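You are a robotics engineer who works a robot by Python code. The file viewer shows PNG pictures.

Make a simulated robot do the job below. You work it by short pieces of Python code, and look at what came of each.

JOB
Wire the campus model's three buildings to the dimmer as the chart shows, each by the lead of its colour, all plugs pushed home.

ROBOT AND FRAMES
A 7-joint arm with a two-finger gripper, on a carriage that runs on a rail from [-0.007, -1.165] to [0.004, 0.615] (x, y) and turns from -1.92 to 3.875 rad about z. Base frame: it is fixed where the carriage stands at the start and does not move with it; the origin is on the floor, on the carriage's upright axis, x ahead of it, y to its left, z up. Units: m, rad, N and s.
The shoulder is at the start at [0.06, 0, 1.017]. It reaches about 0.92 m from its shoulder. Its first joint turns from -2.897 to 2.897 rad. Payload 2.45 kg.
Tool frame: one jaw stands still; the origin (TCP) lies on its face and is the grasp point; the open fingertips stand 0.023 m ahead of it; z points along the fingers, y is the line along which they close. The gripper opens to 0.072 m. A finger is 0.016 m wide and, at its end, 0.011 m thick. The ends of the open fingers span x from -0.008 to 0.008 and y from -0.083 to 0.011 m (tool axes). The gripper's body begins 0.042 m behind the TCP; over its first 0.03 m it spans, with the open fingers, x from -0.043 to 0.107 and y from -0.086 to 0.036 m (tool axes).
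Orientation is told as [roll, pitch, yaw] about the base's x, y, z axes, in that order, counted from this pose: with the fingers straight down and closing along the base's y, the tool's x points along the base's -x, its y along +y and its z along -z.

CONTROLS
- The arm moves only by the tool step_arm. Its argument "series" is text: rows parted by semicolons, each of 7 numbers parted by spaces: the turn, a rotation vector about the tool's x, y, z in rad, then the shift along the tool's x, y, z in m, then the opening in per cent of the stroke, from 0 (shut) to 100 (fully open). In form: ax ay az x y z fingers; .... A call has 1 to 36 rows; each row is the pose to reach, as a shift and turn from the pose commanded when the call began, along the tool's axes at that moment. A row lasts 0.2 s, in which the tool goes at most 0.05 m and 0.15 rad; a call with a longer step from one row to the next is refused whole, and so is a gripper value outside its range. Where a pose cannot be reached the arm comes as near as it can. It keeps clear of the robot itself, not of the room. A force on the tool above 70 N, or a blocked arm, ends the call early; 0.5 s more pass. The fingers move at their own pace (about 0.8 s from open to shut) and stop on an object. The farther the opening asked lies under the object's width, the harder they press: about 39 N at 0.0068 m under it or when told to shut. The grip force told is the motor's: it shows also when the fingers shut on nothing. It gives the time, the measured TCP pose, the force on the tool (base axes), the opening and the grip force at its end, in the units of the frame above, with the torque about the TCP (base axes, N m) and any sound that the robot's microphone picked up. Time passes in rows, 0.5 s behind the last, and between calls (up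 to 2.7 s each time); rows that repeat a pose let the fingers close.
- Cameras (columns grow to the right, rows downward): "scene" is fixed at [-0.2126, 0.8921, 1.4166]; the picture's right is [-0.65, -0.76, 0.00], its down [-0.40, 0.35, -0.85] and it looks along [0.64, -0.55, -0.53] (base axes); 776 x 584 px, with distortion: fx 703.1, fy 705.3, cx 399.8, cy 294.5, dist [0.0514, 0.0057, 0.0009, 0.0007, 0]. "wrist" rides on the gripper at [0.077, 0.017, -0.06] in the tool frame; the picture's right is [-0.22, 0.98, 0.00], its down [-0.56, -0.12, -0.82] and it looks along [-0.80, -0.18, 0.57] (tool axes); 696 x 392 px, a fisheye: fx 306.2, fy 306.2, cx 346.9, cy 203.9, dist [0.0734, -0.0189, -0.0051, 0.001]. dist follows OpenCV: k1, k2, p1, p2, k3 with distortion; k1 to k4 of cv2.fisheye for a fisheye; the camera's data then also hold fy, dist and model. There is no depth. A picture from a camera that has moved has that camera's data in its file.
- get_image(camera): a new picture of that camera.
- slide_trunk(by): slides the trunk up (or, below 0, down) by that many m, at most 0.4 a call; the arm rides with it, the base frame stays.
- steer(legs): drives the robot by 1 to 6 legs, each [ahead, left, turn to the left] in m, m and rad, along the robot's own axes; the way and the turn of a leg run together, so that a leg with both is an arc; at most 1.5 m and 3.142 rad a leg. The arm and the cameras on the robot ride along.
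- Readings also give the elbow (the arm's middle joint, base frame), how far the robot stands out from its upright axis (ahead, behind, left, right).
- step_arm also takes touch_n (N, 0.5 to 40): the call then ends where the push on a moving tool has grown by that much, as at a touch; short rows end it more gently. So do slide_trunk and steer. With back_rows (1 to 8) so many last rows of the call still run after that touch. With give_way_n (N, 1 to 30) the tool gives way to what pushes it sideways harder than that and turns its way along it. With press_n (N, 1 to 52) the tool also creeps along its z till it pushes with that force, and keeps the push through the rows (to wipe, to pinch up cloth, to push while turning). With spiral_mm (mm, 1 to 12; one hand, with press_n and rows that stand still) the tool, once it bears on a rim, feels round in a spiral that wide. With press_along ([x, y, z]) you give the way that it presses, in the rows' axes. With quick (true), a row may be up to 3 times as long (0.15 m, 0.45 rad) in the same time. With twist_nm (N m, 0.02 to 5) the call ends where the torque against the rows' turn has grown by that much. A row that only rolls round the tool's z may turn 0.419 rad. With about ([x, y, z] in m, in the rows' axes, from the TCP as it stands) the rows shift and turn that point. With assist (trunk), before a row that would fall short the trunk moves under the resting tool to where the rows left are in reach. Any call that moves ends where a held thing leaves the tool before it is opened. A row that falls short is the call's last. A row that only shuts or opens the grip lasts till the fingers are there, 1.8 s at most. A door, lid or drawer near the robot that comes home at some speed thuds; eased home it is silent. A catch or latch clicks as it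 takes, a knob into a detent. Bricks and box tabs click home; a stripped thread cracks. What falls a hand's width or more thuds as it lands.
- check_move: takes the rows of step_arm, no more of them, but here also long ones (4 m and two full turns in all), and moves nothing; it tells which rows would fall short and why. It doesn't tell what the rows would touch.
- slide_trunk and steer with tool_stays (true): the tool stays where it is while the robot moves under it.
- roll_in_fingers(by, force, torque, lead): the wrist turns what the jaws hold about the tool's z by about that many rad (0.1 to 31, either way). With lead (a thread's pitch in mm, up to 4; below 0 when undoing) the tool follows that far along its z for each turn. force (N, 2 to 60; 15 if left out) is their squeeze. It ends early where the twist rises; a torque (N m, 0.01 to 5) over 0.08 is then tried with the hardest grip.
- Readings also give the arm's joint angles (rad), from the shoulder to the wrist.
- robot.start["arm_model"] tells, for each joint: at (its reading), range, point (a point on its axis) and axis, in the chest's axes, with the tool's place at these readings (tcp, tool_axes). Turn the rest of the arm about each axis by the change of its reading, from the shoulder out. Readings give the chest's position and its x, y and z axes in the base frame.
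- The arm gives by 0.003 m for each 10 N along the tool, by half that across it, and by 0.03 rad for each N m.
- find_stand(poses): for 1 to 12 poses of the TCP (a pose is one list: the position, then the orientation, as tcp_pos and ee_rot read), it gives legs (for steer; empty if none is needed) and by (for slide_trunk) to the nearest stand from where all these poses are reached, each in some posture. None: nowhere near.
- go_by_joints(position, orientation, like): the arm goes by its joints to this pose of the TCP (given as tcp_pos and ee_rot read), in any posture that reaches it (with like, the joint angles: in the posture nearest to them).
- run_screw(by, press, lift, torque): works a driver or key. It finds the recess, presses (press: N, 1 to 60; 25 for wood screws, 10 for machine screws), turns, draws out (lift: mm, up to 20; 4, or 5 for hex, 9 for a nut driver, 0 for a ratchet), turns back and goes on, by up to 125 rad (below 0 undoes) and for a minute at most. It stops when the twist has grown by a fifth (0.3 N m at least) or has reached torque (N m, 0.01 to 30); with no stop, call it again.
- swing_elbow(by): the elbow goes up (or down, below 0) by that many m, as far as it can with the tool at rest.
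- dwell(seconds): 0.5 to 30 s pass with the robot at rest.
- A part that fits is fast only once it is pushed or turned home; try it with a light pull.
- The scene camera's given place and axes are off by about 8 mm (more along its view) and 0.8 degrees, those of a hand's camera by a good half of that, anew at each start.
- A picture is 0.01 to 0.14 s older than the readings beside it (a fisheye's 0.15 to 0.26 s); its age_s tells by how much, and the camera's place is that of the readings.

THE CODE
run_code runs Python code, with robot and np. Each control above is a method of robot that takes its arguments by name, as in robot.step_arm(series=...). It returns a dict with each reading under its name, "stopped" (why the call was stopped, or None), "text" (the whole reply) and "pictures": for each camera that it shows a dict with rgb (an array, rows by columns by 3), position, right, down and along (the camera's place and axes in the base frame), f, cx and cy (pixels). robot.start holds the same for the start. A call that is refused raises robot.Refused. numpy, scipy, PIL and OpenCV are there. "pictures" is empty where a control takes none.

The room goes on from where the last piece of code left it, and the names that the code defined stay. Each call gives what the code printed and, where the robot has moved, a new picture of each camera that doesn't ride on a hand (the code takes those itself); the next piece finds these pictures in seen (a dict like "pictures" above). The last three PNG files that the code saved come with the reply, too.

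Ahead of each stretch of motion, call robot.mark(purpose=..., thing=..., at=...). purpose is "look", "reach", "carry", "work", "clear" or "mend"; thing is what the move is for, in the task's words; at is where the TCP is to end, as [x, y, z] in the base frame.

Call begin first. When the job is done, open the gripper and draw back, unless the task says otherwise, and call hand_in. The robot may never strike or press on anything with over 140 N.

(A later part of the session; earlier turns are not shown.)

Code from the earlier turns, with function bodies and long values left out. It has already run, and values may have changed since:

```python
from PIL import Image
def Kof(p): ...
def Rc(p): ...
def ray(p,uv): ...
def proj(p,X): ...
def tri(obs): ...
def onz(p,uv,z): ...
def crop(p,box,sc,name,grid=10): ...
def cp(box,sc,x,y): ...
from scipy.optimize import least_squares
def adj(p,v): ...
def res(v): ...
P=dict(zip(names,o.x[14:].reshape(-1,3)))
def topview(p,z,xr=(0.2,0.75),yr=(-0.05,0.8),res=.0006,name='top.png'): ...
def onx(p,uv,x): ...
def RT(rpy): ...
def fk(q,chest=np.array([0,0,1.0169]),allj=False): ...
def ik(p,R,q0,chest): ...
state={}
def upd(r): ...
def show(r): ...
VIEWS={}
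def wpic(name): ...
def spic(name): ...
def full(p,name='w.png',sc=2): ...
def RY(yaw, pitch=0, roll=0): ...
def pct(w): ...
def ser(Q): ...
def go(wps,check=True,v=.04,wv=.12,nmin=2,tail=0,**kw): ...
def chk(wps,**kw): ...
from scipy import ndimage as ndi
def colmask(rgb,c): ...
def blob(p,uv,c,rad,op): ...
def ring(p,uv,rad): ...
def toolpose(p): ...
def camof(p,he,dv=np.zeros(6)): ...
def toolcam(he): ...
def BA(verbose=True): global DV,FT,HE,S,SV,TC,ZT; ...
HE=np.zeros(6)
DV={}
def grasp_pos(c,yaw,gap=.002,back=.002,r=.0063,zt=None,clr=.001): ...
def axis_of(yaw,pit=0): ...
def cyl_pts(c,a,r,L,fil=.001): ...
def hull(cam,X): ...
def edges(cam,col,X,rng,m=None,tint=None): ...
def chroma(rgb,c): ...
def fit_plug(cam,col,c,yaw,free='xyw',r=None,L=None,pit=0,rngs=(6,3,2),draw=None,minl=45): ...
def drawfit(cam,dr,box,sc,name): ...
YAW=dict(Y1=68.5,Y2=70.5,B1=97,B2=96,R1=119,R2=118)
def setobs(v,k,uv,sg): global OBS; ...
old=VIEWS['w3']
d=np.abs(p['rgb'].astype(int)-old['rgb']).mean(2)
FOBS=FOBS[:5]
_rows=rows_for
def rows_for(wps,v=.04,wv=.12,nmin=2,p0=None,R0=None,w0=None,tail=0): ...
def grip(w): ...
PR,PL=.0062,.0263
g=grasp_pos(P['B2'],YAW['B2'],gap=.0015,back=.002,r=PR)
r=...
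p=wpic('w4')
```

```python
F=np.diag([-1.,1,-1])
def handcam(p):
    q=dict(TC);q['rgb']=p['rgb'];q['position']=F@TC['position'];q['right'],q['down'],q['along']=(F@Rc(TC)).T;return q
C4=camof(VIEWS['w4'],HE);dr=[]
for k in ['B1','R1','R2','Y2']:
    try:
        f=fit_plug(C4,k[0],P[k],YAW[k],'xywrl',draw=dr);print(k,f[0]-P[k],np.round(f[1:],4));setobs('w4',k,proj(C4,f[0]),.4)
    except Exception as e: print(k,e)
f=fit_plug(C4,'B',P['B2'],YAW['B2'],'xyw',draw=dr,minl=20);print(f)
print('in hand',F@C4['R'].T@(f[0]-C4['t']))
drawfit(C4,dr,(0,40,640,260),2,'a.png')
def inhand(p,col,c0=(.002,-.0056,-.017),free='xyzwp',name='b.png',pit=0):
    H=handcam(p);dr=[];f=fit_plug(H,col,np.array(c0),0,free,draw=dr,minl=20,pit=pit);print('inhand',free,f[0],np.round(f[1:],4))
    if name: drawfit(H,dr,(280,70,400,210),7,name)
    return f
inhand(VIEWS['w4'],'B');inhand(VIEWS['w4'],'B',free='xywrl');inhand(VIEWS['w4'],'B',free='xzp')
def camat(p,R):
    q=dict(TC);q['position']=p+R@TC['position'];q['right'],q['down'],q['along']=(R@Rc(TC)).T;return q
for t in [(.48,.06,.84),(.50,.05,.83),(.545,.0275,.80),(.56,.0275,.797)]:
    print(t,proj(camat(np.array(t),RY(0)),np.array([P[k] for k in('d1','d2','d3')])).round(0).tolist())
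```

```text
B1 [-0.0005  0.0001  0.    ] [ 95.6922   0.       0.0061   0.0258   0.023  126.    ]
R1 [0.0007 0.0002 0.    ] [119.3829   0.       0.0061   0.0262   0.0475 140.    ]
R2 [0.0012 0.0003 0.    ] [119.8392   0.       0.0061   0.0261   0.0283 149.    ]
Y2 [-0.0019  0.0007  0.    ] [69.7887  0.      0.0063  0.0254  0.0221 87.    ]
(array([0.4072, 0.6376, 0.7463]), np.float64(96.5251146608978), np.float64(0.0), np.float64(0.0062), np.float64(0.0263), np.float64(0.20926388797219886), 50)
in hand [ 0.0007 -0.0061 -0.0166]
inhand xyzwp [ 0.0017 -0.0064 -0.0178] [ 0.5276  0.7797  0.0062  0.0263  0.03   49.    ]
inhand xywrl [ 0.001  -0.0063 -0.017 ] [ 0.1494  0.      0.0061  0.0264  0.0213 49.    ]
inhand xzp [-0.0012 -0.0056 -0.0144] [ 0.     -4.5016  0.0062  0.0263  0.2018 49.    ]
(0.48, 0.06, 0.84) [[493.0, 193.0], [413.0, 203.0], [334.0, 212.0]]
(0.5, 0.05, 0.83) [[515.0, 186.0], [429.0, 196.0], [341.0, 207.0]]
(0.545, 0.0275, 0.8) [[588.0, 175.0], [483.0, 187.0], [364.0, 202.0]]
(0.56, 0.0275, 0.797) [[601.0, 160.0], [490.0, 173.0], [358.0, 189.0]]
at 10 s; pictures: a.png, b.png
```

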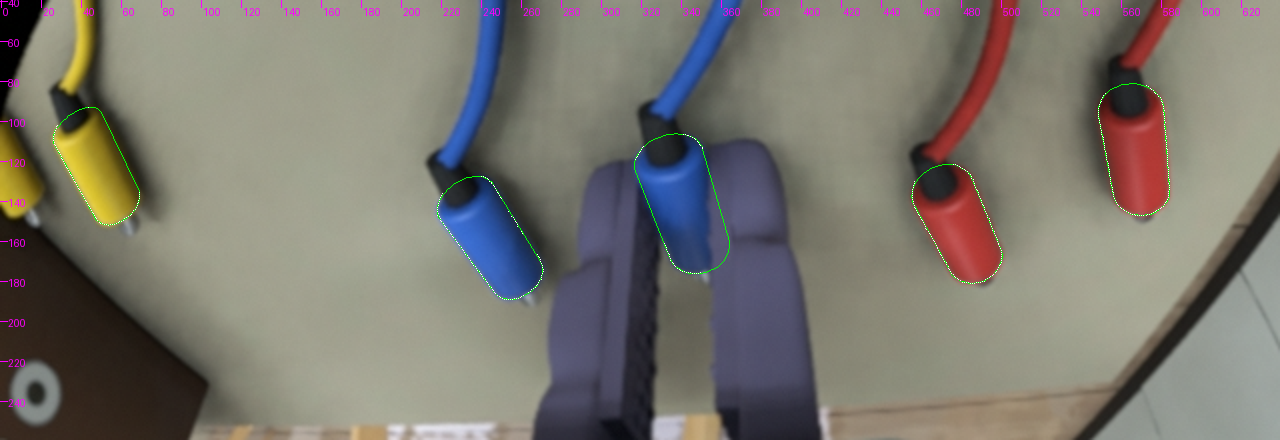

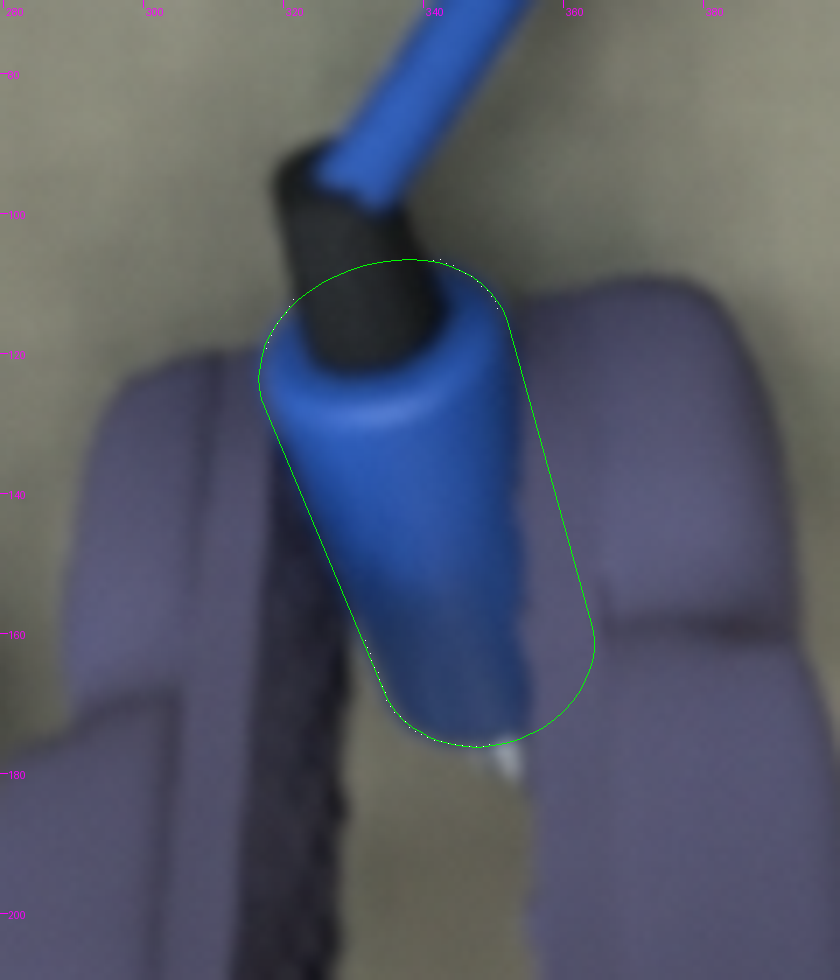

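```python
setobs('w4','tower',ring(VIEWS['w4'],(17.5,236),22),.5)
robot.mark(purpose='carry',thing="blue plug to dimmer socket 3",at=[.567,.028,.797])
p_=state['p']
r=go([(p_+[0,-.01,.045],RY(92),0),([.42,.45,.86],RY(55),0),([.455,.18,.86],RY(12),0),([.505,.045,.825],RY(0),0)],v=.036,tail=1);show(r)
p=wpic('w5');full(p);spic('s5');inhand(p,'B',free='xywrl')
```

```text
rows 22 err [0.0008 0.0006 0.0005] [-0.006  0.004  0.005] stopped None
t: 14.4
tcp_pos: [0.5058, 0.0456, 0.8255]
ee_rot: [-0.006, 0.004, 0.005]
force: [-0.8, 0.2, 0.3]
torque: [-0.02, 0.0, 0.01]
gripper_width: 0.0111
gripper_force: 39.1
joint angles: [0.894, 0.883, 0.539, 1.822, -0.927, 0.749, -0.106]
elbow: [0.2877, 0.0556, 1.2481]
joints allow a turn about the tool's z of: [5.76, -2.967]
trunk travel left (down, up): [-0.5, 0.09]
robot x, y, heading: [0.0016, 0.3032, 0.001]
stands out: [0.559, 0.228, 0.524, 1.677]
chest position: [0.0012, 0.3021, 1.0166]
chest axes: [[1.0, 0.0015, 0.0], [-0.0015, 1.0, 0.0], [0.0, 0.0, 1.0]]
inhand xywrl [ 0.0013 -0.0064 -0.017 ] [-0.3597  0.      0.006   0.0267  0.0338 59.    ]
at 14 s; pictures: scene, w.png, b.png
```

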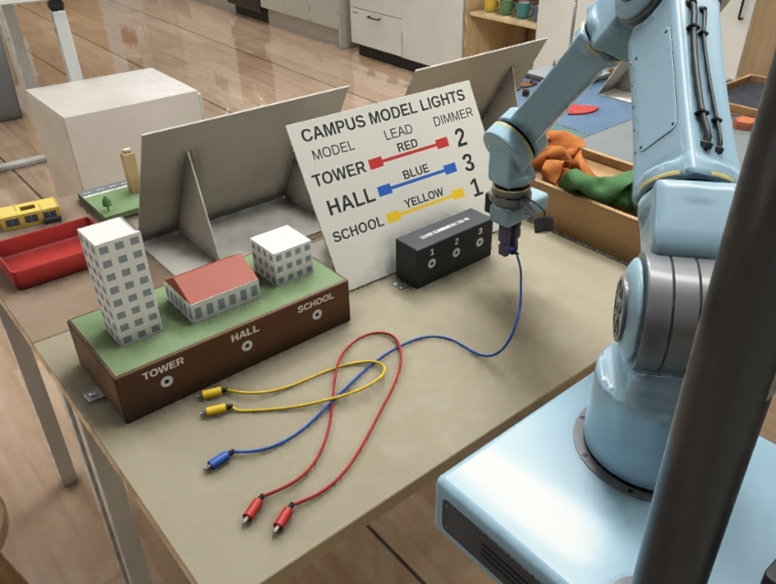

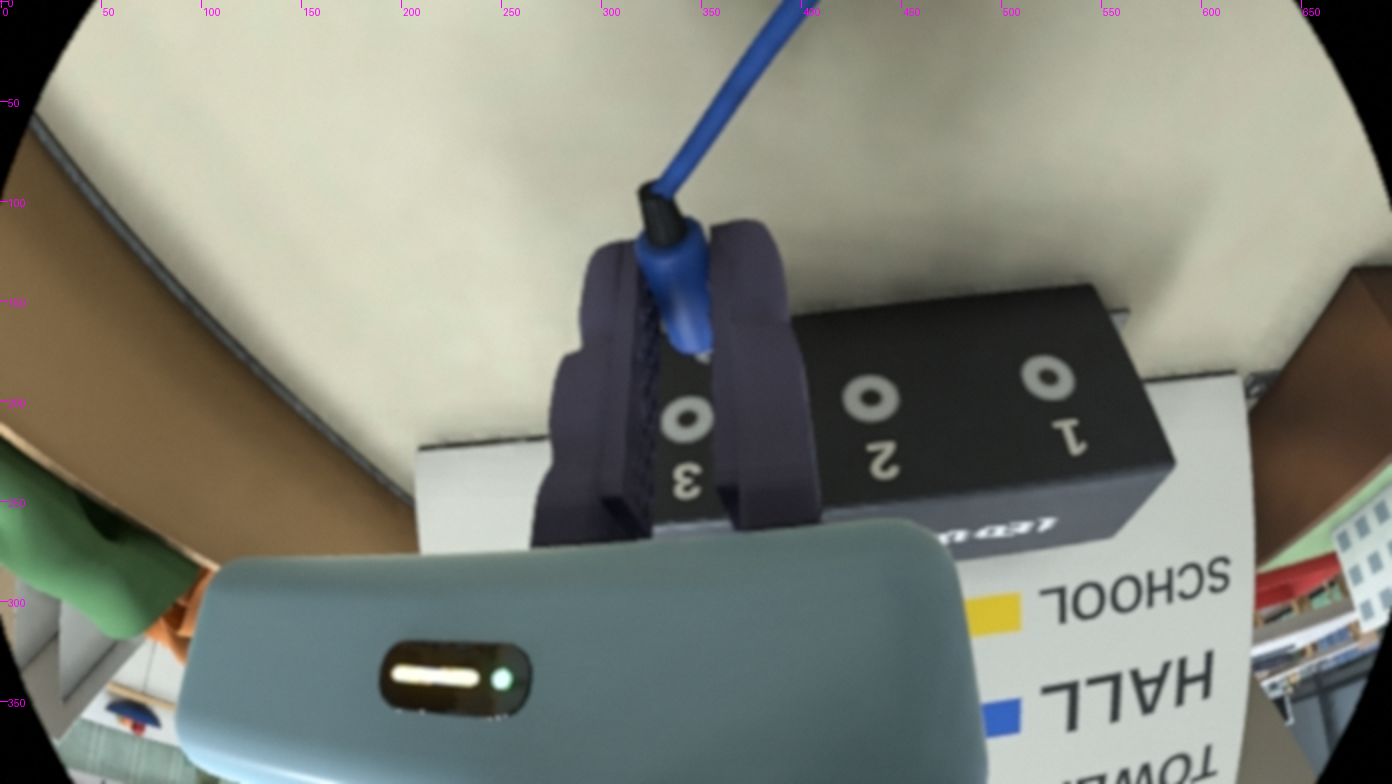

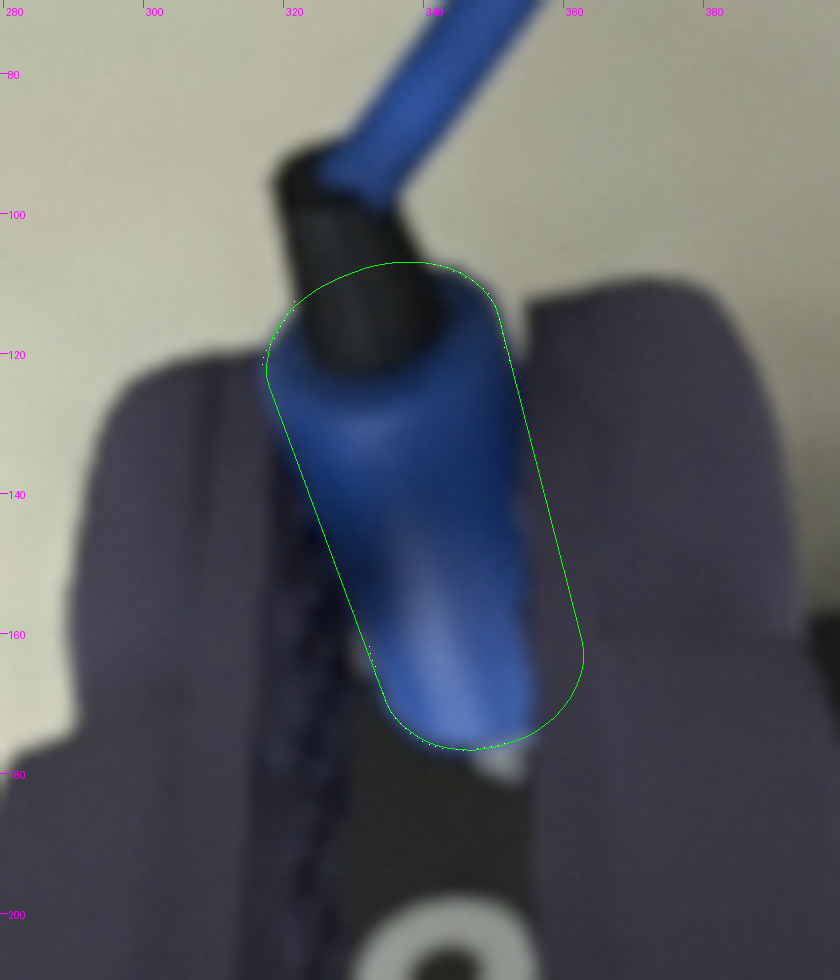

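```python
w5=VIEWS['w5']
for k,uv in dict(d3=(343.5,209),d2=(435,198.5),d1=(523.5,188)).items():
    q=ring(w5,uv,20);print(k,q);setobs('w5',k,q,.4)
setobs('w5','dcorner',(545.3,141.5),1);setobs('w5','dcorner_top',(587.8,231.5),1)
BA()
crop(w5,(310,130,600,260),5,'a.png',20)
```

```text
d3 [343.1448 209.274 ]
d2 [434.9623 198.8272]
d1 [523.5699 188.4904]
w0 {'tower': (0.0, -0.0), 'hall': (0.1, -0.0), 'd1': (-0.0, 0.0), 'd2': (-0.1, -0.0), 'd3': (-0.1, -0.0), 'Y2': (0.1, -0.3), 'B1': (-0.0, 0.1), 'B2': (-0.1, -0.1), 'R1': (0.2, 0.2), 'R2': (-0.0, 0.2), 'mcorner': (-0.3, 0.0), 'mcorner_top': (0.1, -0.6), 'dcorner': (-0.1, -0.1), 'dcorner_top': (0.4, 0.6), 'dcorner2': (-0.4, 0.1), 'dcorner2_top': (-0.5, 0.5)}
w1 {'hall': (0.2, -0.1), 'school': (0.1, 0.0), 'd1': (-0.1, 0.2), 'mcorner2': (0.0, -0.3), 'mcorner2_top': (-0.6, 0.2), 'dcorner': (0.1, -0.6)}
w2 {'hall': (0.1, 0.3), 'mcorner': (-0.2, -0.6), 'B1': (0.1, -0.0), 'B2': (0.0, -0.0), 'R1': (0.0, 0.0), 'R2': (0.0, 0.0)}
w3 {'Y1': (0.0, -0.0), 'Y2': (0.1, -0.1), 'B1': (0.0, -0.1), 'B2': (-0.0, 0.1), 'R1': (-0.1, 0.0), 'R2': (-0.1, -0.0), 'tower': (0.1, 0.0), 'mcorner': (-0.2, -0.0), 'mcorner_top': (-2.0, 0.4)}
w4 {'B1': (-0.1, 0.1), 'R1': (0.1, -0.1), 'R2': (0.1, 0.0), 'Y2': (-0.1, 0.1), 'tower': (-0.0, -0.2)}
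w5 {'d3': (0.1, -0.0), 'd2': (-0.0, -0.0), 'd1': (-0.0, -0.0), 'dcorner': (0.3, 0.1), 'dcorner_top': (-0.4, -0.1)}
S {'tower': (0.0, -0.0), 'hall': (0.1, -0.1), 'd1': (-0.1, 0.1), 'd2': (-0.0, -0.0), 'd3': (0.0, -0.1), 'Y1': (-0.1, -0.1), 'Y2': (-0.1, 0.1), 'B1': (-0.0, -0.6), 'B2': (0.0, -0.3), 'R1': (0.0, -0.3), 'R2': (-0.0, -0.3), 'mcorner': (0.6, 0.9), 'mcorner_top': (-1.4, 0.6), 'dcorner': (0.0, 0.3), 'dcorner_top': (0.3, -0.0), 'dcorner2': (-0.5, 0.3), 'dcorner2_top': (-0.1, 0.4), 'school': (0.1, -0.0), 'mcorner2': (-0.3, -0.2), 'mcorner2_top': (-0.0, 0.2)}
fing [[-1.0, 0.5], [0.4, 0.1], [0.4, -0.3], [-0.7, -0.2], [0.4, 0.2]]
T w0 [-0.6236  0.2102]
T w0 [0.5822 0.113 ]
cost 26.19904666659024 HE [ 0.0001 -0.0047 -0.0058 -0.0004 -0.0062 -0.0053] sd [0.0005 0.0004 0.0008 0.0014 0.0017 0.0017] SV [ 0.0169 -0.0124 -0.0102  0.0123  0.003   0.0064] ZT 0.7396654136718633 0.0009811835052869692 FT [-0.0003 -0.0006  0.0001]
B1 [0.448  0.6414 0.7461] [0.0006 0.0007 0.001 ]
B2 [0.4089 0.6373 0.7461] [0.0005 0.0006 0.001 ]
R1 [0.3514 0.6483 0.7459] [0.0005 0.0006 0.0009]
R2 [0.317  0.6286 0.7459] [0.0005 0.0005 0.0009]
Y1 [0.5719 0.5868 0.7462] [0.0015 0.0008 0.0012]
Y2 [0.5356 0.5993 0.746 ] [0.0011 0.0007 0.0011]
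d1 [0.5926 0.1415 0.7798] [0.0012 0.0007 0.0012]
d2 [0.5926 0.0811 0.7798] [0.0013 0.0006 0.0012]
d3 [0.5925 0.0206 0.7798] [0.0015 0.0007 0.0012]
hall [0.5931 0.5124 0.7809] [0.0011 0.0007 0.001 ]
school [0.5925 0.3873 0.7809] [0.0013 0.0009 0.0011]
tower [0.5936 0.6375 0.7809] [0.0011 0.0008 0.001 ]
at 14 s; pictures: a.png
```

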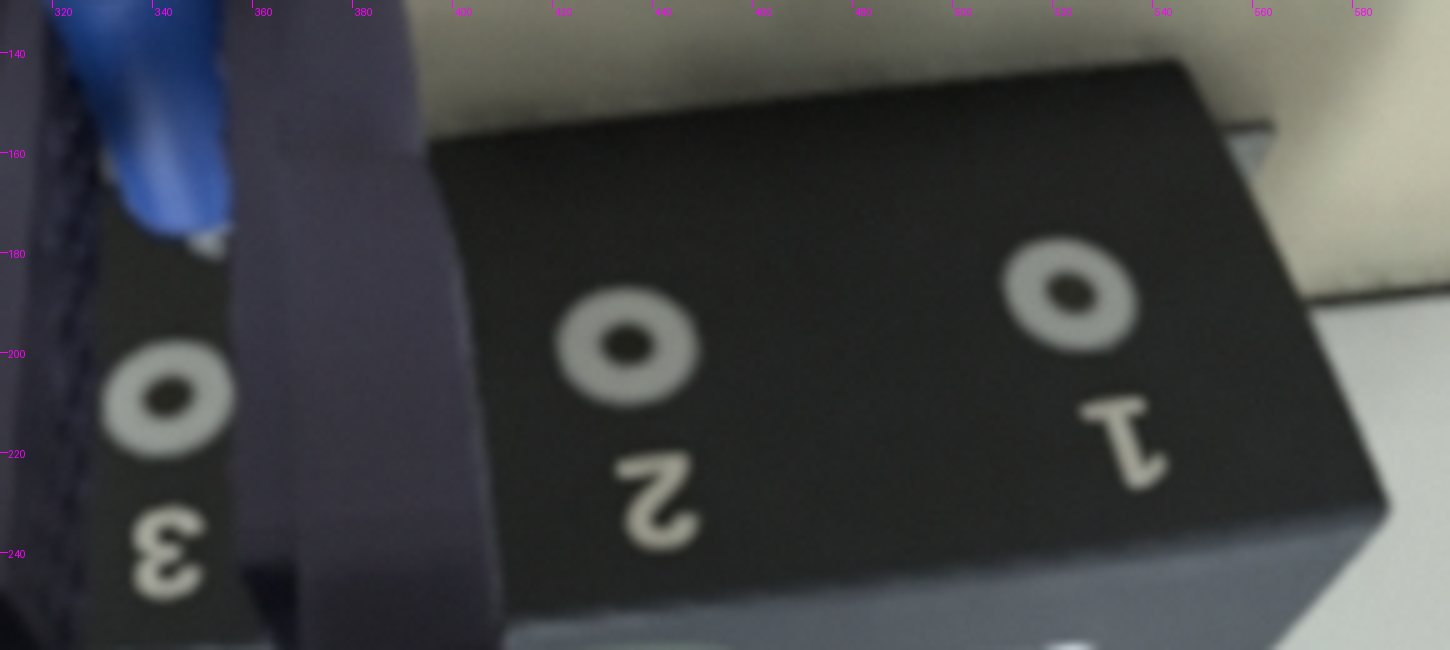

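```python
PIN=.010
def pre_pose(sock,h,stand,R=None):
    R=RY(0) if R is None else R
    tip=np.array(h)+[PL/2+PIN,0,0]
    return P[sock]-[stand,0,0]-R@F@tip
h=inhand(VIEWS['w5'],'B',free='xywrl',name=None)[0]
t=pre_pose('d3',h,.007);print(t)
r=go([(t+[-.015,.001,.003],RY(0),0),(t,RY(0),0)],v=.02,tail=1);show(r)
p=wpic('w6');full(p);spic('s6');inhand(p,'B',free='xywrl');crop(VIEWS['s6'],(420,190,540,290),10,'c.png')
```

```text
inhand xywrl [ 0.0012 -0.0063 -0.017 ] [-0.2909  0.      0.006   0.0268  0.0339 59.    ]
[0.5611 0.0269 0.7968]
rows 7 err [-0.0022 -0.0003  0.001 ] [ 0.002 -0.004 -0.004] stopped None
t: 16.1
tcp_pos: [0.5589, 0.0266, 0.7978]
ee_rot: [0.002, -0.004, -0.004]
force: [0.3, 0.3, 0.4]
torque: [0.02, -0.01, 0.0]
gripper_width: 0.0111
gripper_force: 38.5
joint angles: [0.843, 1.025, 0.546, 1.585, -0.942, 0.859, -0.187]
elbow: [0.3214, 0.0425, 1.1997]
joints allow a turn about the tool's z of: [5.411, -2.967]
trunk travel left (down, up): [-0.5, 0.09]
robot x, y, heading: [0.0016, 0.3032, 0.001]
stands out: [0.611, 0.228, 0.524, 1.677]
chest position: [0.0016, 0.3021, 1.0162]
chest axes: [[1.0, 0.0015, 0.0001], [-0.0015, 1.0, 0.0], [-0.0001, 0.0, 1.0]]
inhand xywrl [ 0.0011 -0.0063 -0.017 ] [-0.6044  0.      0.0061  0.0268  0.0328 42.    ]
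at 16 s; pictures: scene, w.png, b.png, c.png
```

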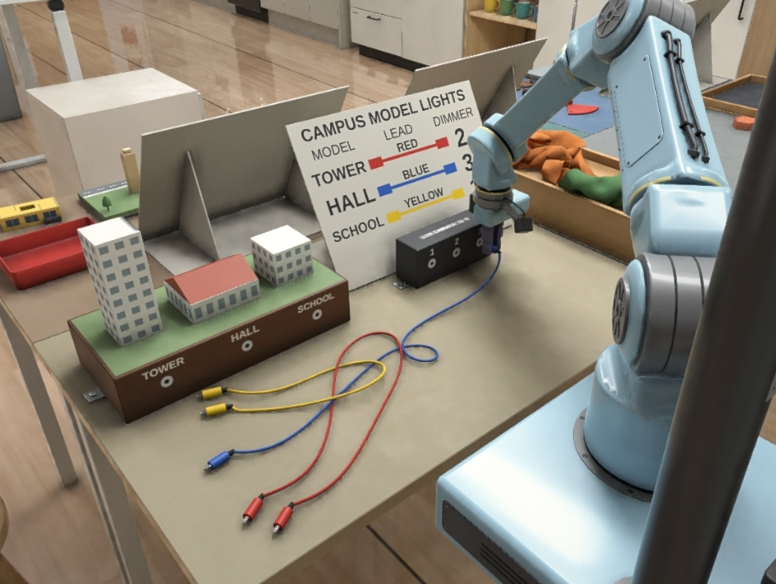

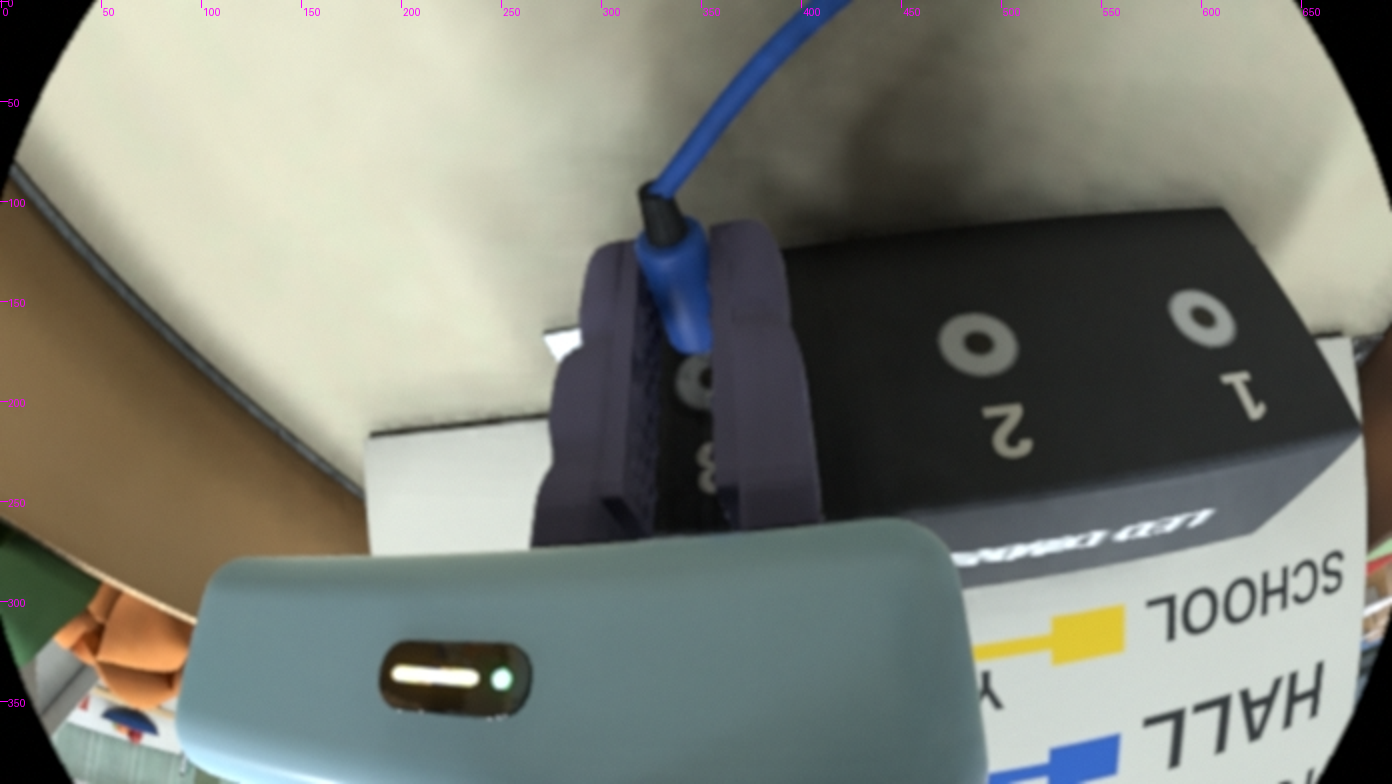

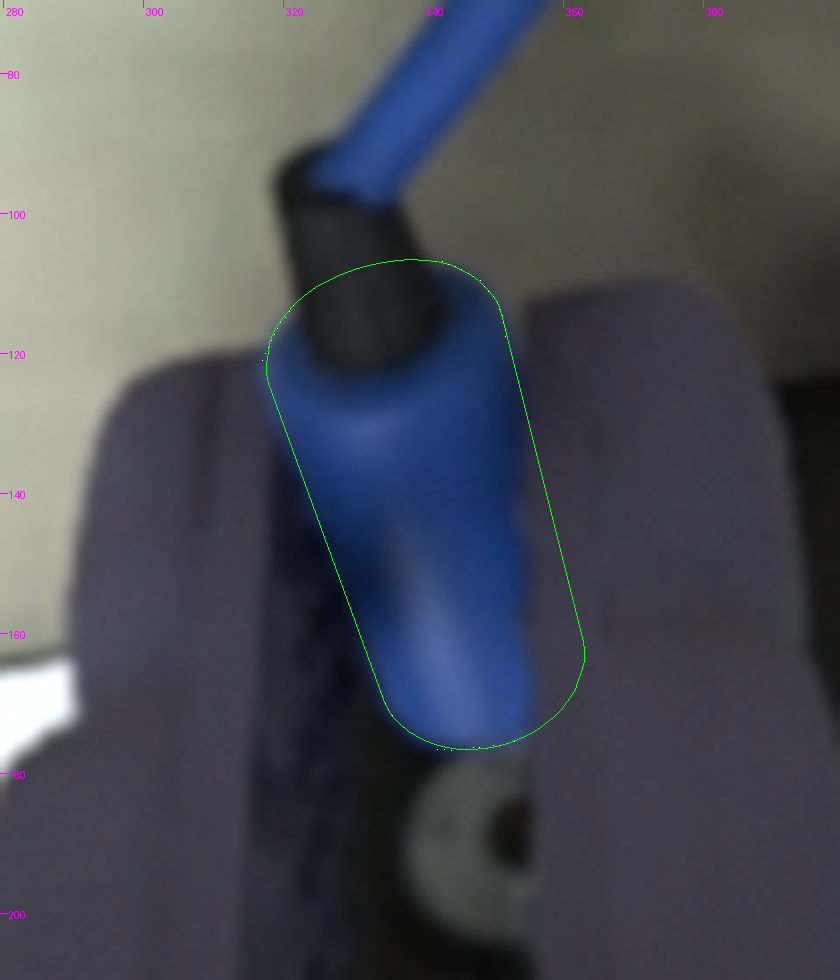

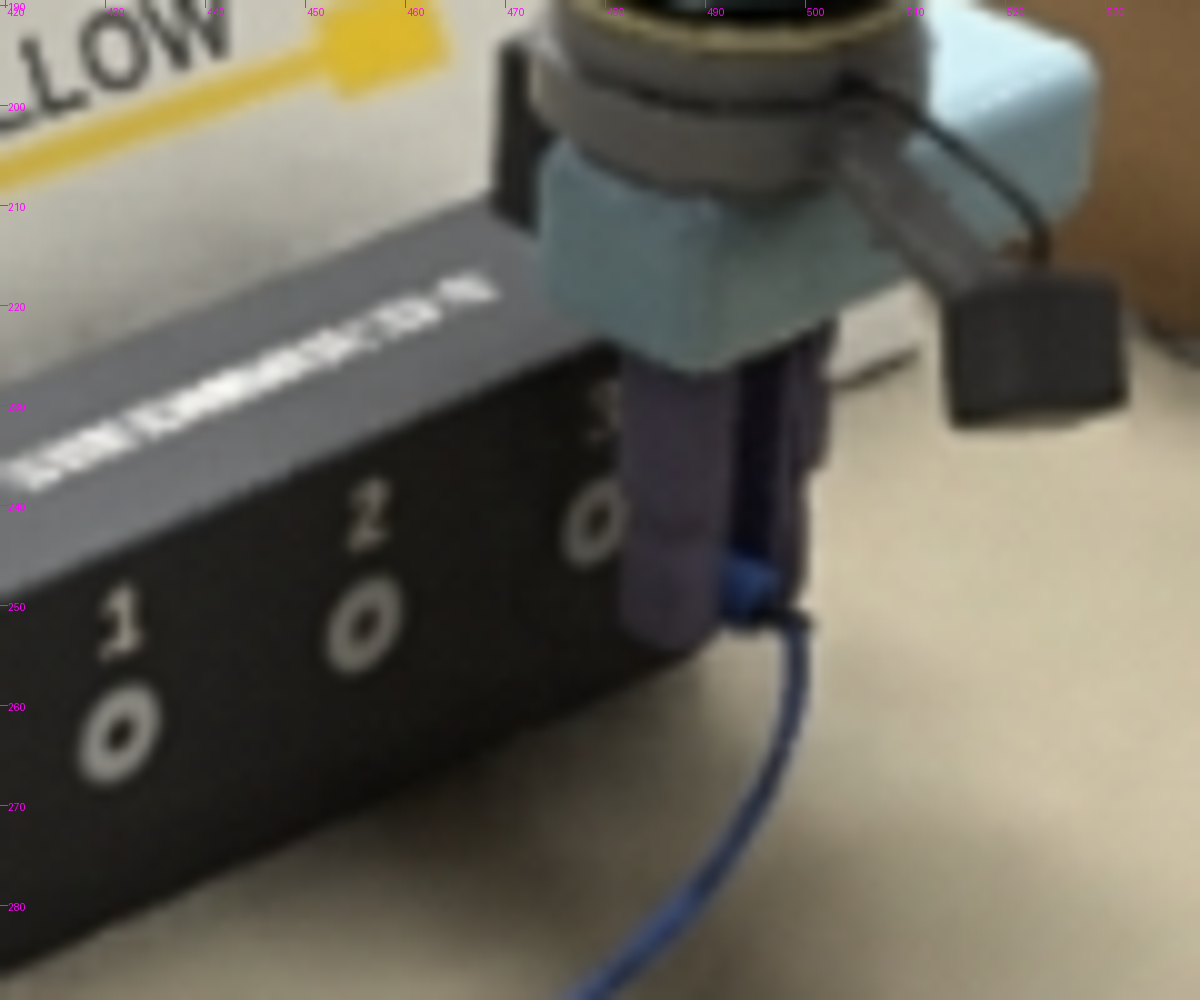

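```python
RR=.009
def fit_ring(cam,c,free='yz',r=None,draw=None,rngs=(5,2.5),ok=None):
    x=np.r_[c,RR if r is None else r];idx=['xyzr'.index(k) for k in free]
    g=ndi.gaussian_filter(cam['rgb'].astype(float)[...,1],.5);th=np.linspace(0,2*np.pi,90,endpoint=False)
    circ=lambda x:x[:3]+x[3]*np.c_[0*th,np.cos(th),np.sin(th)]
    for rg in rngs:
        Q=proj(cam,circ(x));T=np.roll(Q,-1,0)-np.roll(Q,1,0);N=np.c_[T[:,1],-T[:,0]];N/=np.linalg.norm(N,axis=1)[:,None];N*=np.sign(((Q-Q.mean(0))*N).sum(1))[:,None]
        ss=np.arange(-rg,rg+.01,.25);E=[];I=[]
        for j,(q,n) in enumerate(zip(Q,N)):
            if ok is not None and not ok(q): continue
            L_=q+np.outer(ss,n);v=ndi.map_coordinates(g,L_[:,::-1].T,order=1,mode='nearest');gr=ndi.gaussian_filter1d(-np.gradient(v,.25),2);i=np.argmax(gr)
            if i<2 or i>len(ss)-3 or gr[i]<5: continue
            di=(gr[i-1]-gr[i+1])/(2*(gr[i-1]-2*gr[i]+gr[i+1])-1e-9)
            E.append(L_[i]+n*.25*di);I.append(j)
        E=np.array(E)
        def res(v):
            y=x.copy();y[idx]=v;return ((proj(cam,circ(y))[I]-E)*N[I]).sum(1)
        o=least_squares(res,x[idx],loss='cauchy',f_scale=.4,x_scale=.001);x[idx]=o.x
    if draw is not None: draw.append((proj(cam,circ(x)),E))
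    return x[:3].copy(),x[3],np.median(abs(o.fun)),len(E)
C5=camof(VIEWS['w5'],HE,DV['w5']);C6=camof(VIEWS['w6'],HE);dr=[]
for k in('d1','d2','d3'):
    f=fit_ring(C5,P[k],'yzr');print('w5',k,f[0]-P[k],f[1:]);setobs('w5',k,proj(C5,f[0]),.3)
for k in('d1','d2'):
    f=fit_ring(C6,P[k],'yzr',draw=dr);print(k,f[0]-P[k],f[1:]);setobs('w6',k,proj(C6,f[0]),.3);RR=f[1]
gapok=lambda q:(q[0]<353 and q[1]>180) or q[0]>410 or q[0]<265
f=fit_ring(C6,P['d3'],'yz',draw=dr,ok=gapok);print('d3',f[0]-P['d3'],f[1:]);setobs('w6','d3',proj(C6,f[0]),.6)
drawfit(C6,dr,(320,130,640,230),5,'a.png')
BA(False)
C6=camof(VIEWS['w6'],HE,DV['w6']);print(DV['w6'])
h=inhand(VIEWS['w6'],'B',free='xywrl',name=None)[0];tip=C6['t']+C6['R']@F@(h+[PL/2+PIN,0,0]);print('socket - tip',P['d3']-tip)
```

```text
w5 d1 [ 0.      0.0001 -0.0002] (np.float64(0.009006430839822756), np.float64(0.05705494088323351), 90)
w5 d2 [ 0.      0.     -0.0003] (np.float64(0.009001393456088125), np.float64(0.058012619627004165), 90)
w5 d3 [ 0.     -0.0001 -0.0002] (np.float64(0.008979895949742979), np.float64(0.08452834790273599), 90)
d1 [ 0.      0.0016 -0.0005] (np.float64(0.0091203120958257), np.float64(0.06042952292167103), 90)
d2 [ 0.      0.0007 -0.0007] (np.float64(0.009055962291502353), np.float64(0.0935886893874437), 90)
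d3 [ 0.     -0.0003 -0.0008] (np.float64(0.009055962291502353), np.float64(0.1448143069129293), 30)
cost 27.998650079055643 HE [ 0.0003 -0.0044 -0.006  -0.     -0.0061 -0.0042] sd [0.0005 0.0004 0.0008 0.0013 0.0016 0.0016] SV [ 0.0177 -0.0115 -0.0101  0.0119  0.0033  0.0047] ZT 0.7400704166069413 0.000967332081081958 FT [-0.0003 -0.0007  0.0001]
B1 [0.4477 0.641  0.7465] [0.0006 0.0006 0.001 ]
B2 [0.4088 0.6369 0.7465] [0.0005 0.0006 0.001 ]
R1 [0.3513 0.648  0.7462] [0.0005 0.0005 0.0009]
R2 [0.3169 0.6284 0.7462] [0.0005 0.0005 0.0009]
Y1 [0.5715 0.5863 0.7466] [0.0015 0.0008 0.0012]
Y2 [0.5352 0.5988 0.7464] [0.0011 0.0007 0.0011]
d1 [0.5912 0.1414 0.7806] [0.001  0.0006 0.0011]
d2 [0.591  0.0811 0.7806] [0.0011 0.0005 0.0011]
d3 [0.5908 0.0208 0.7806] [0.0012 0.0005 0.0011]
hall [0.5925 0.5119 0.7813] [0.001  0.0007 0.001 ]
school [0.5919 0.3869 0.7813] [0.0012 0.0008 0.001 ]
tower [0.5932 0.6369 0.7814] [0.0011 0.0008 0.001 ]
[ 0.0005 -0.     -0.0002 -0.0007 -0.     -0.0003]
inhand xywrl [ 0.0012 -0.0062 -0.017 ] [-0.5693  0.      0.0061  0.0268  0.0838 42.    ]
socket - tip [ 0.0062  0.0002 -0.0004]
at 16 s; pictures: a.png
```

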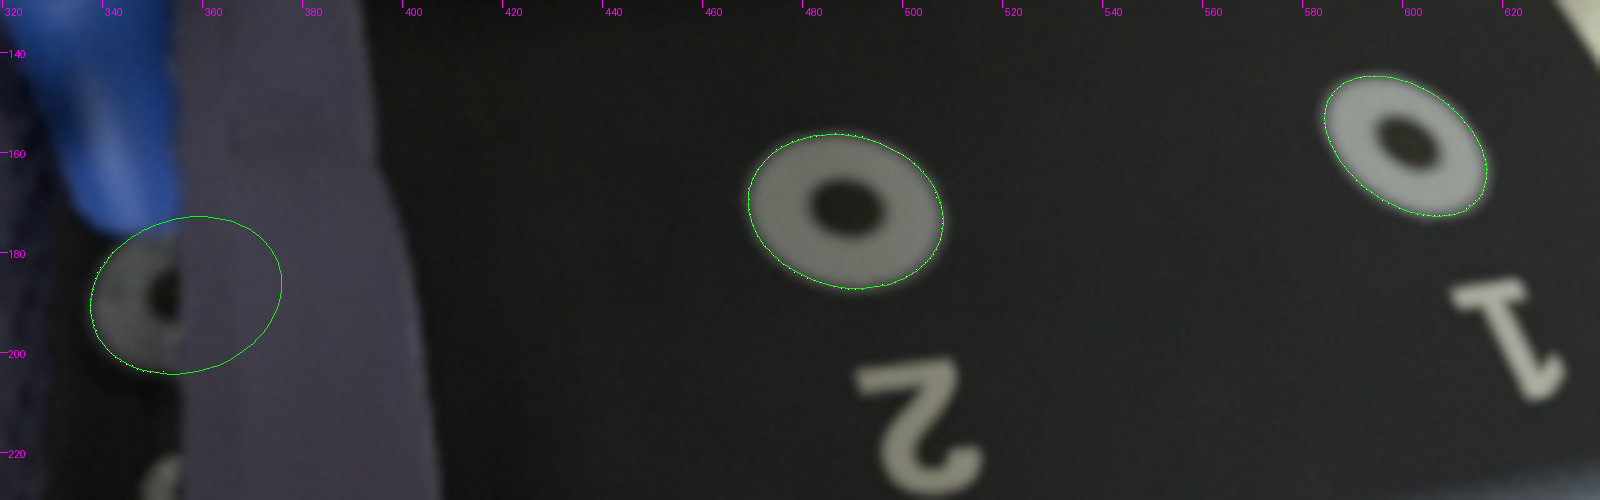

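```python
def rel(ds,w=None,**kw):
    w=state['w'] if w is None else w
    Q=[np.r_[0,0,0,state['R'].T@np.array(d),pct(w)] for d in ds]
    r=upd(robot.step_arm(series=ser(Q),**kw));state['w']=w;return r
def brief(r):
    skip=('joint','elbow','trunk','robot x','stands','chest')
    print(' | '.join(l for l in r['text'].split('\n') if not l.startswith(skip)))
robot.mark(purpose='work',thing="push blue plug home in dimmer socket 3",at=[.576,.027,.797])
r=rel([[x,.0002,-.0005] for x in np.arange(.003,.0181,.0025)],touch_n=6);brief(r)
p=wpic('w7');crop(p,(280,70,520,230),5,'a.png',20)
```

```text
t: 17.8 | tcp_pos: [0.5692, 0.0279, 0.7968] | ee_rot: [0.001, -0.006, -0.004] | force: [0.8, -0.5, -0.7] | torque: [0.01, 0.02, -0.02] | gripper_width: 0.0111 | gripper_force: 38.8 | stopped in row 5: the force on the tool changed by as much as was asked; the commanded pose now lies on the row's line, as far along as the tool got
at 18 s; pictures: scene, a.png
```

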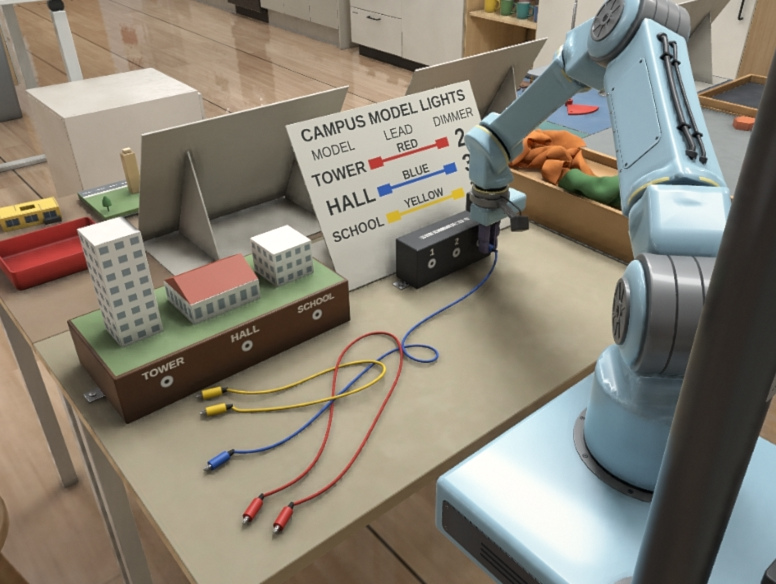

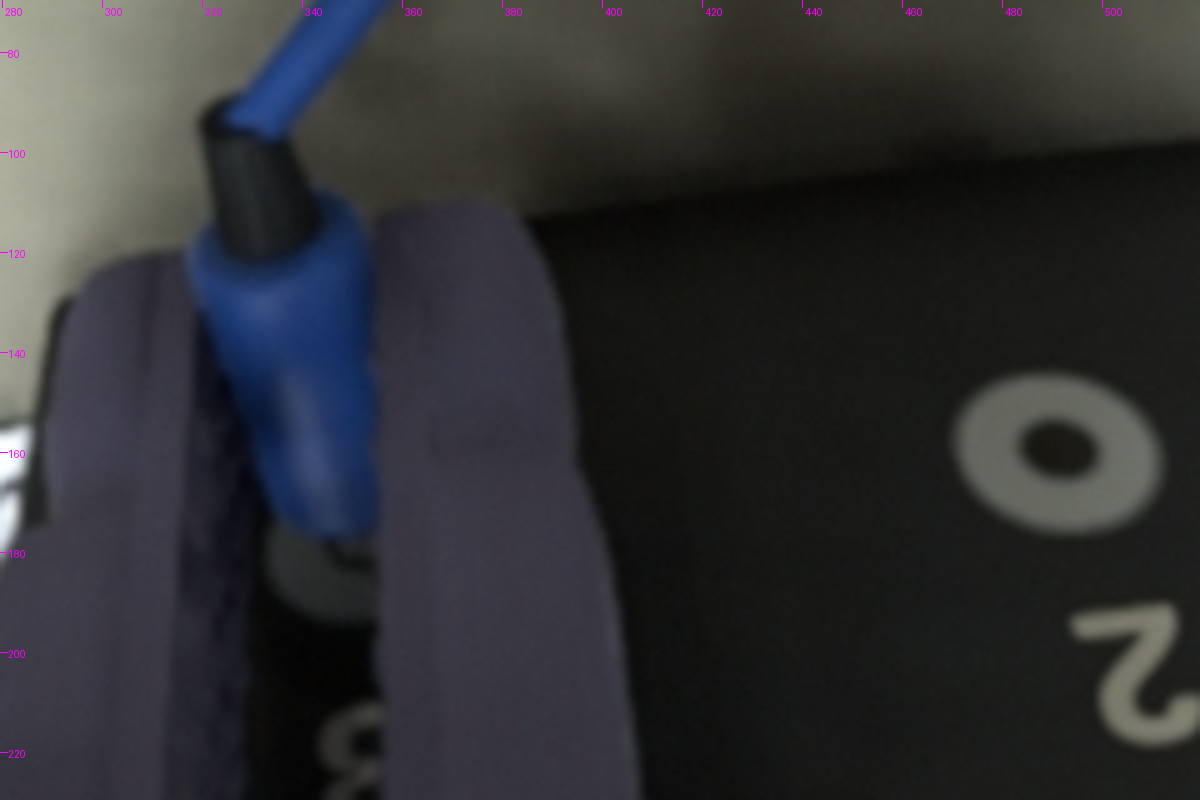

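```python
def status(name,sock,col,others=(),h0=(.001,-.0063,-.017)):
    p=VIEWS[name];C=camof(p,HE);dr=[]
    for k in others:
        f=fit_ring(C,P[k],'yz',draw=dr);print(k,f[0]-P[k],f[1:])
    try:
        f=fit_ring(C,P[sock],'yz',draw=dr,ok=gapok,rngs=(4,2.5));print(sock,f[0]-P[sock],f[1:]);so=f[0]
    except Exception as e: print('no ring');so=P[sock]
    H=handcam(p);g=fit_plug(H,col,np.array(h0),0,'xzp',draw=dr,minl=15);print('inhand',g[0],np.round(g[1:],3))
    a=axis_of(np.radians(g[1]),np.radians(g[2]))
    front=C['t']+C['R']@F@(g[0]+a*PL/2);print('socket - body front',so-front)
    drawfit(C,dr,(290,80,400,220),7,'b.png')
status('w7','d3','B',['d1','d2']);status('w6','d3','B');status('w7','d3','B')
```

```text
d1 [0.     0.0003 0.0001] (np.float64(0.009055962291502353), np.float64(0.20917174103052705), 90)
d2 [0.     0.0005 0.0001] (np.float64(0.009055962291502353), np.float64(0.39167512758996204), 90)
d3 [ 0.      0.0007 -0.0002] (np.float64(0.009055962291502353), np.float64(0.12600681594609242), 22)
inhand [ 0.0021 -0.0063 -0.0181] [ 0.     6.752  0.006  0.026  0.238 46.   ]
socket - body front [ 0.0068  0.0002 -0.0005]
d3 [ 0.     -0.0001 -0.0003] (np.float64(0.009055962291502353), np.float64(0.15286448588430834), 30)
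inhand [ 0.0016 -0.0063 -0.0176] [ 0.     2.74   0.006  0.026  0.1   51.   ]
socket - body front [ 0.0162  0.0001 -0.0009]
d3 [ 0.      0.0007 -0.0002] (np.float64(0.009055962291502353), np.float64(0.12600681594609242), 22)
inhand [ 0.0021 -0.0063 -0.0181] [ 0.     6.752  0.006  0.026  0.238 46.   ]
socket - body front [ 0.0068  0.0002 -0.0005]
at 18 s; pictures: b.png
```

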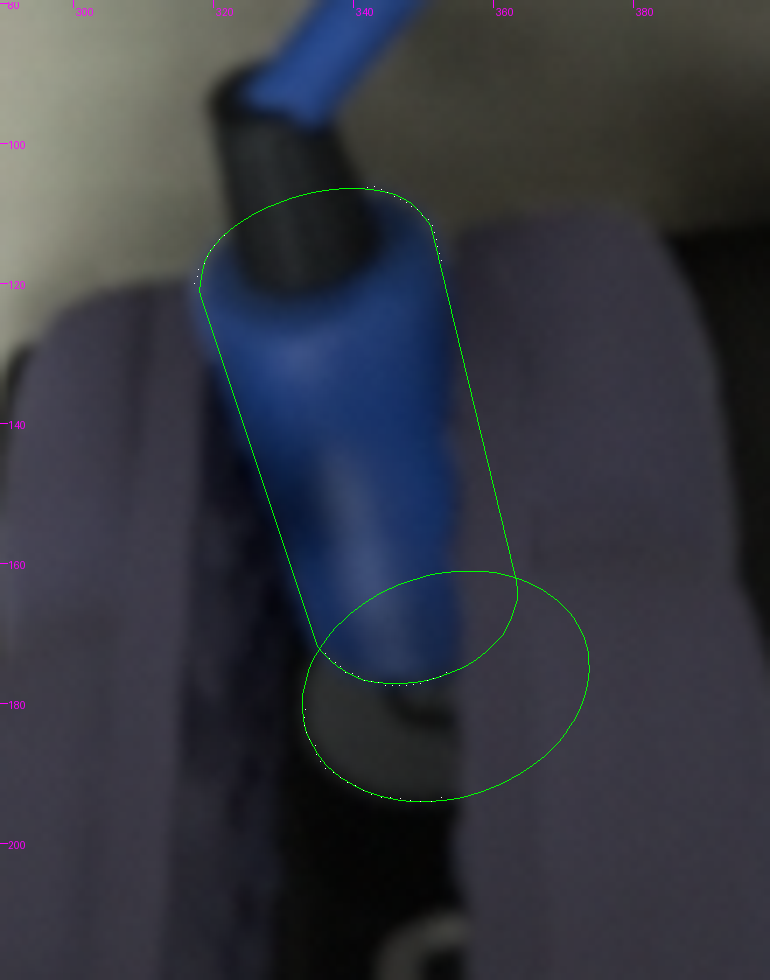

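```python
r=rel([[.001,0,.001]]+[[x,0,.001] for x in np.arange(.003,.0121,.0015)],touch_n=18);brief(r)
p=wpic('w8');status('w8','d3','B',['d2'])
```

```text
t: 19.6 | tcp_pos: [0.5769, 0.026, 0.7986] | ee_rot: [0.004, 0.006, -0.008] | force: [-13.1, 2.8, 0.9] | torque: [0.02, 0.21, -0.02] | gripper_width: 0.0111 | gripper_force: 38.5 | heard: snap
d2 [ 0.     -0.0006  0.0007] (np.float64(0.009055962291502353), np.float64(0.4440917133827892), 89)
d3 [ 0.     -0.0002  0.0002] (np.float64(0.009055962291502353), np.float64(0.154535391671943), 13)
inhand [ 0.0014 -0.0063 -0.0171] [ 0.    10.801  0.006  0.026  0.203 22.   ]
socket - body front [-0.      0.0003 -0.0022]
at 20 s; pictures: scene, b.png
```

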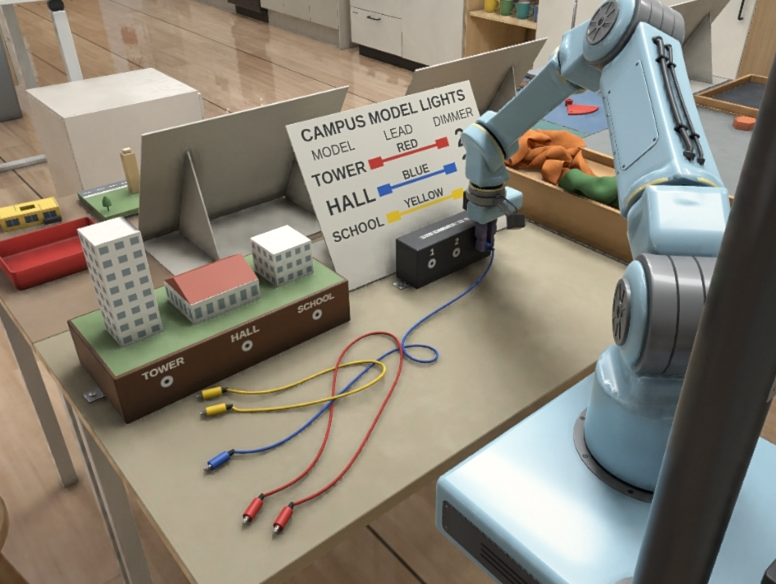

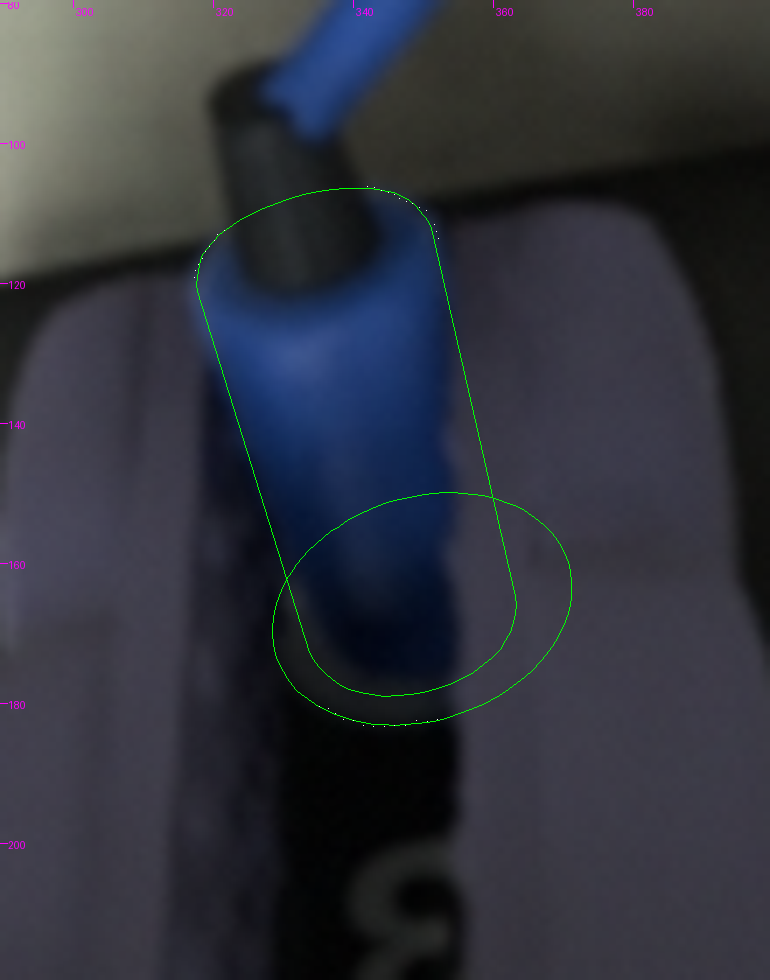

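```python
robot.mark(purpose='work',thing="light pull on blue plug in socket 3",at=[.575,.026,.798])
r=rel([[-.003,0,0],[-.0058,0,0],[-.0058,0,0],[-.0058,0,0]]);brief(r)
p=wpic('w9');status('w9','d3','B',['d2'])
```

```text
t: 20.5 | tcp_pos: [0.5766, 0.026, 0.7984] | ee_rot: [0.0, -0.008, -0.003] | force: [4.4, -0.1, -0.7] | mean force: [4.41, -1.05, -1.0] | torque: [0.0, -0.03, 0.0] | gripper_width: 0.0111 | gripper_force: 38.9
d2 [ 0.     -0.0008  0.0006] (np.float64(0.009055962291502353), np.float64(0.40537291617416404), 90)
d3 [ 0.     -0.0007  0.0003] (np.float64(0.009055962291502353), np.float64(0.061784276409966254), 12)
inhand [ 0.0015 -0.0063 -0.0177] [ 0.     6.333  0.006  0.026  0.197 25.   ]
socket - body front [-0.0002  0.0001 -0.001 ]
at 21 s; pictures: scene, b.png
```

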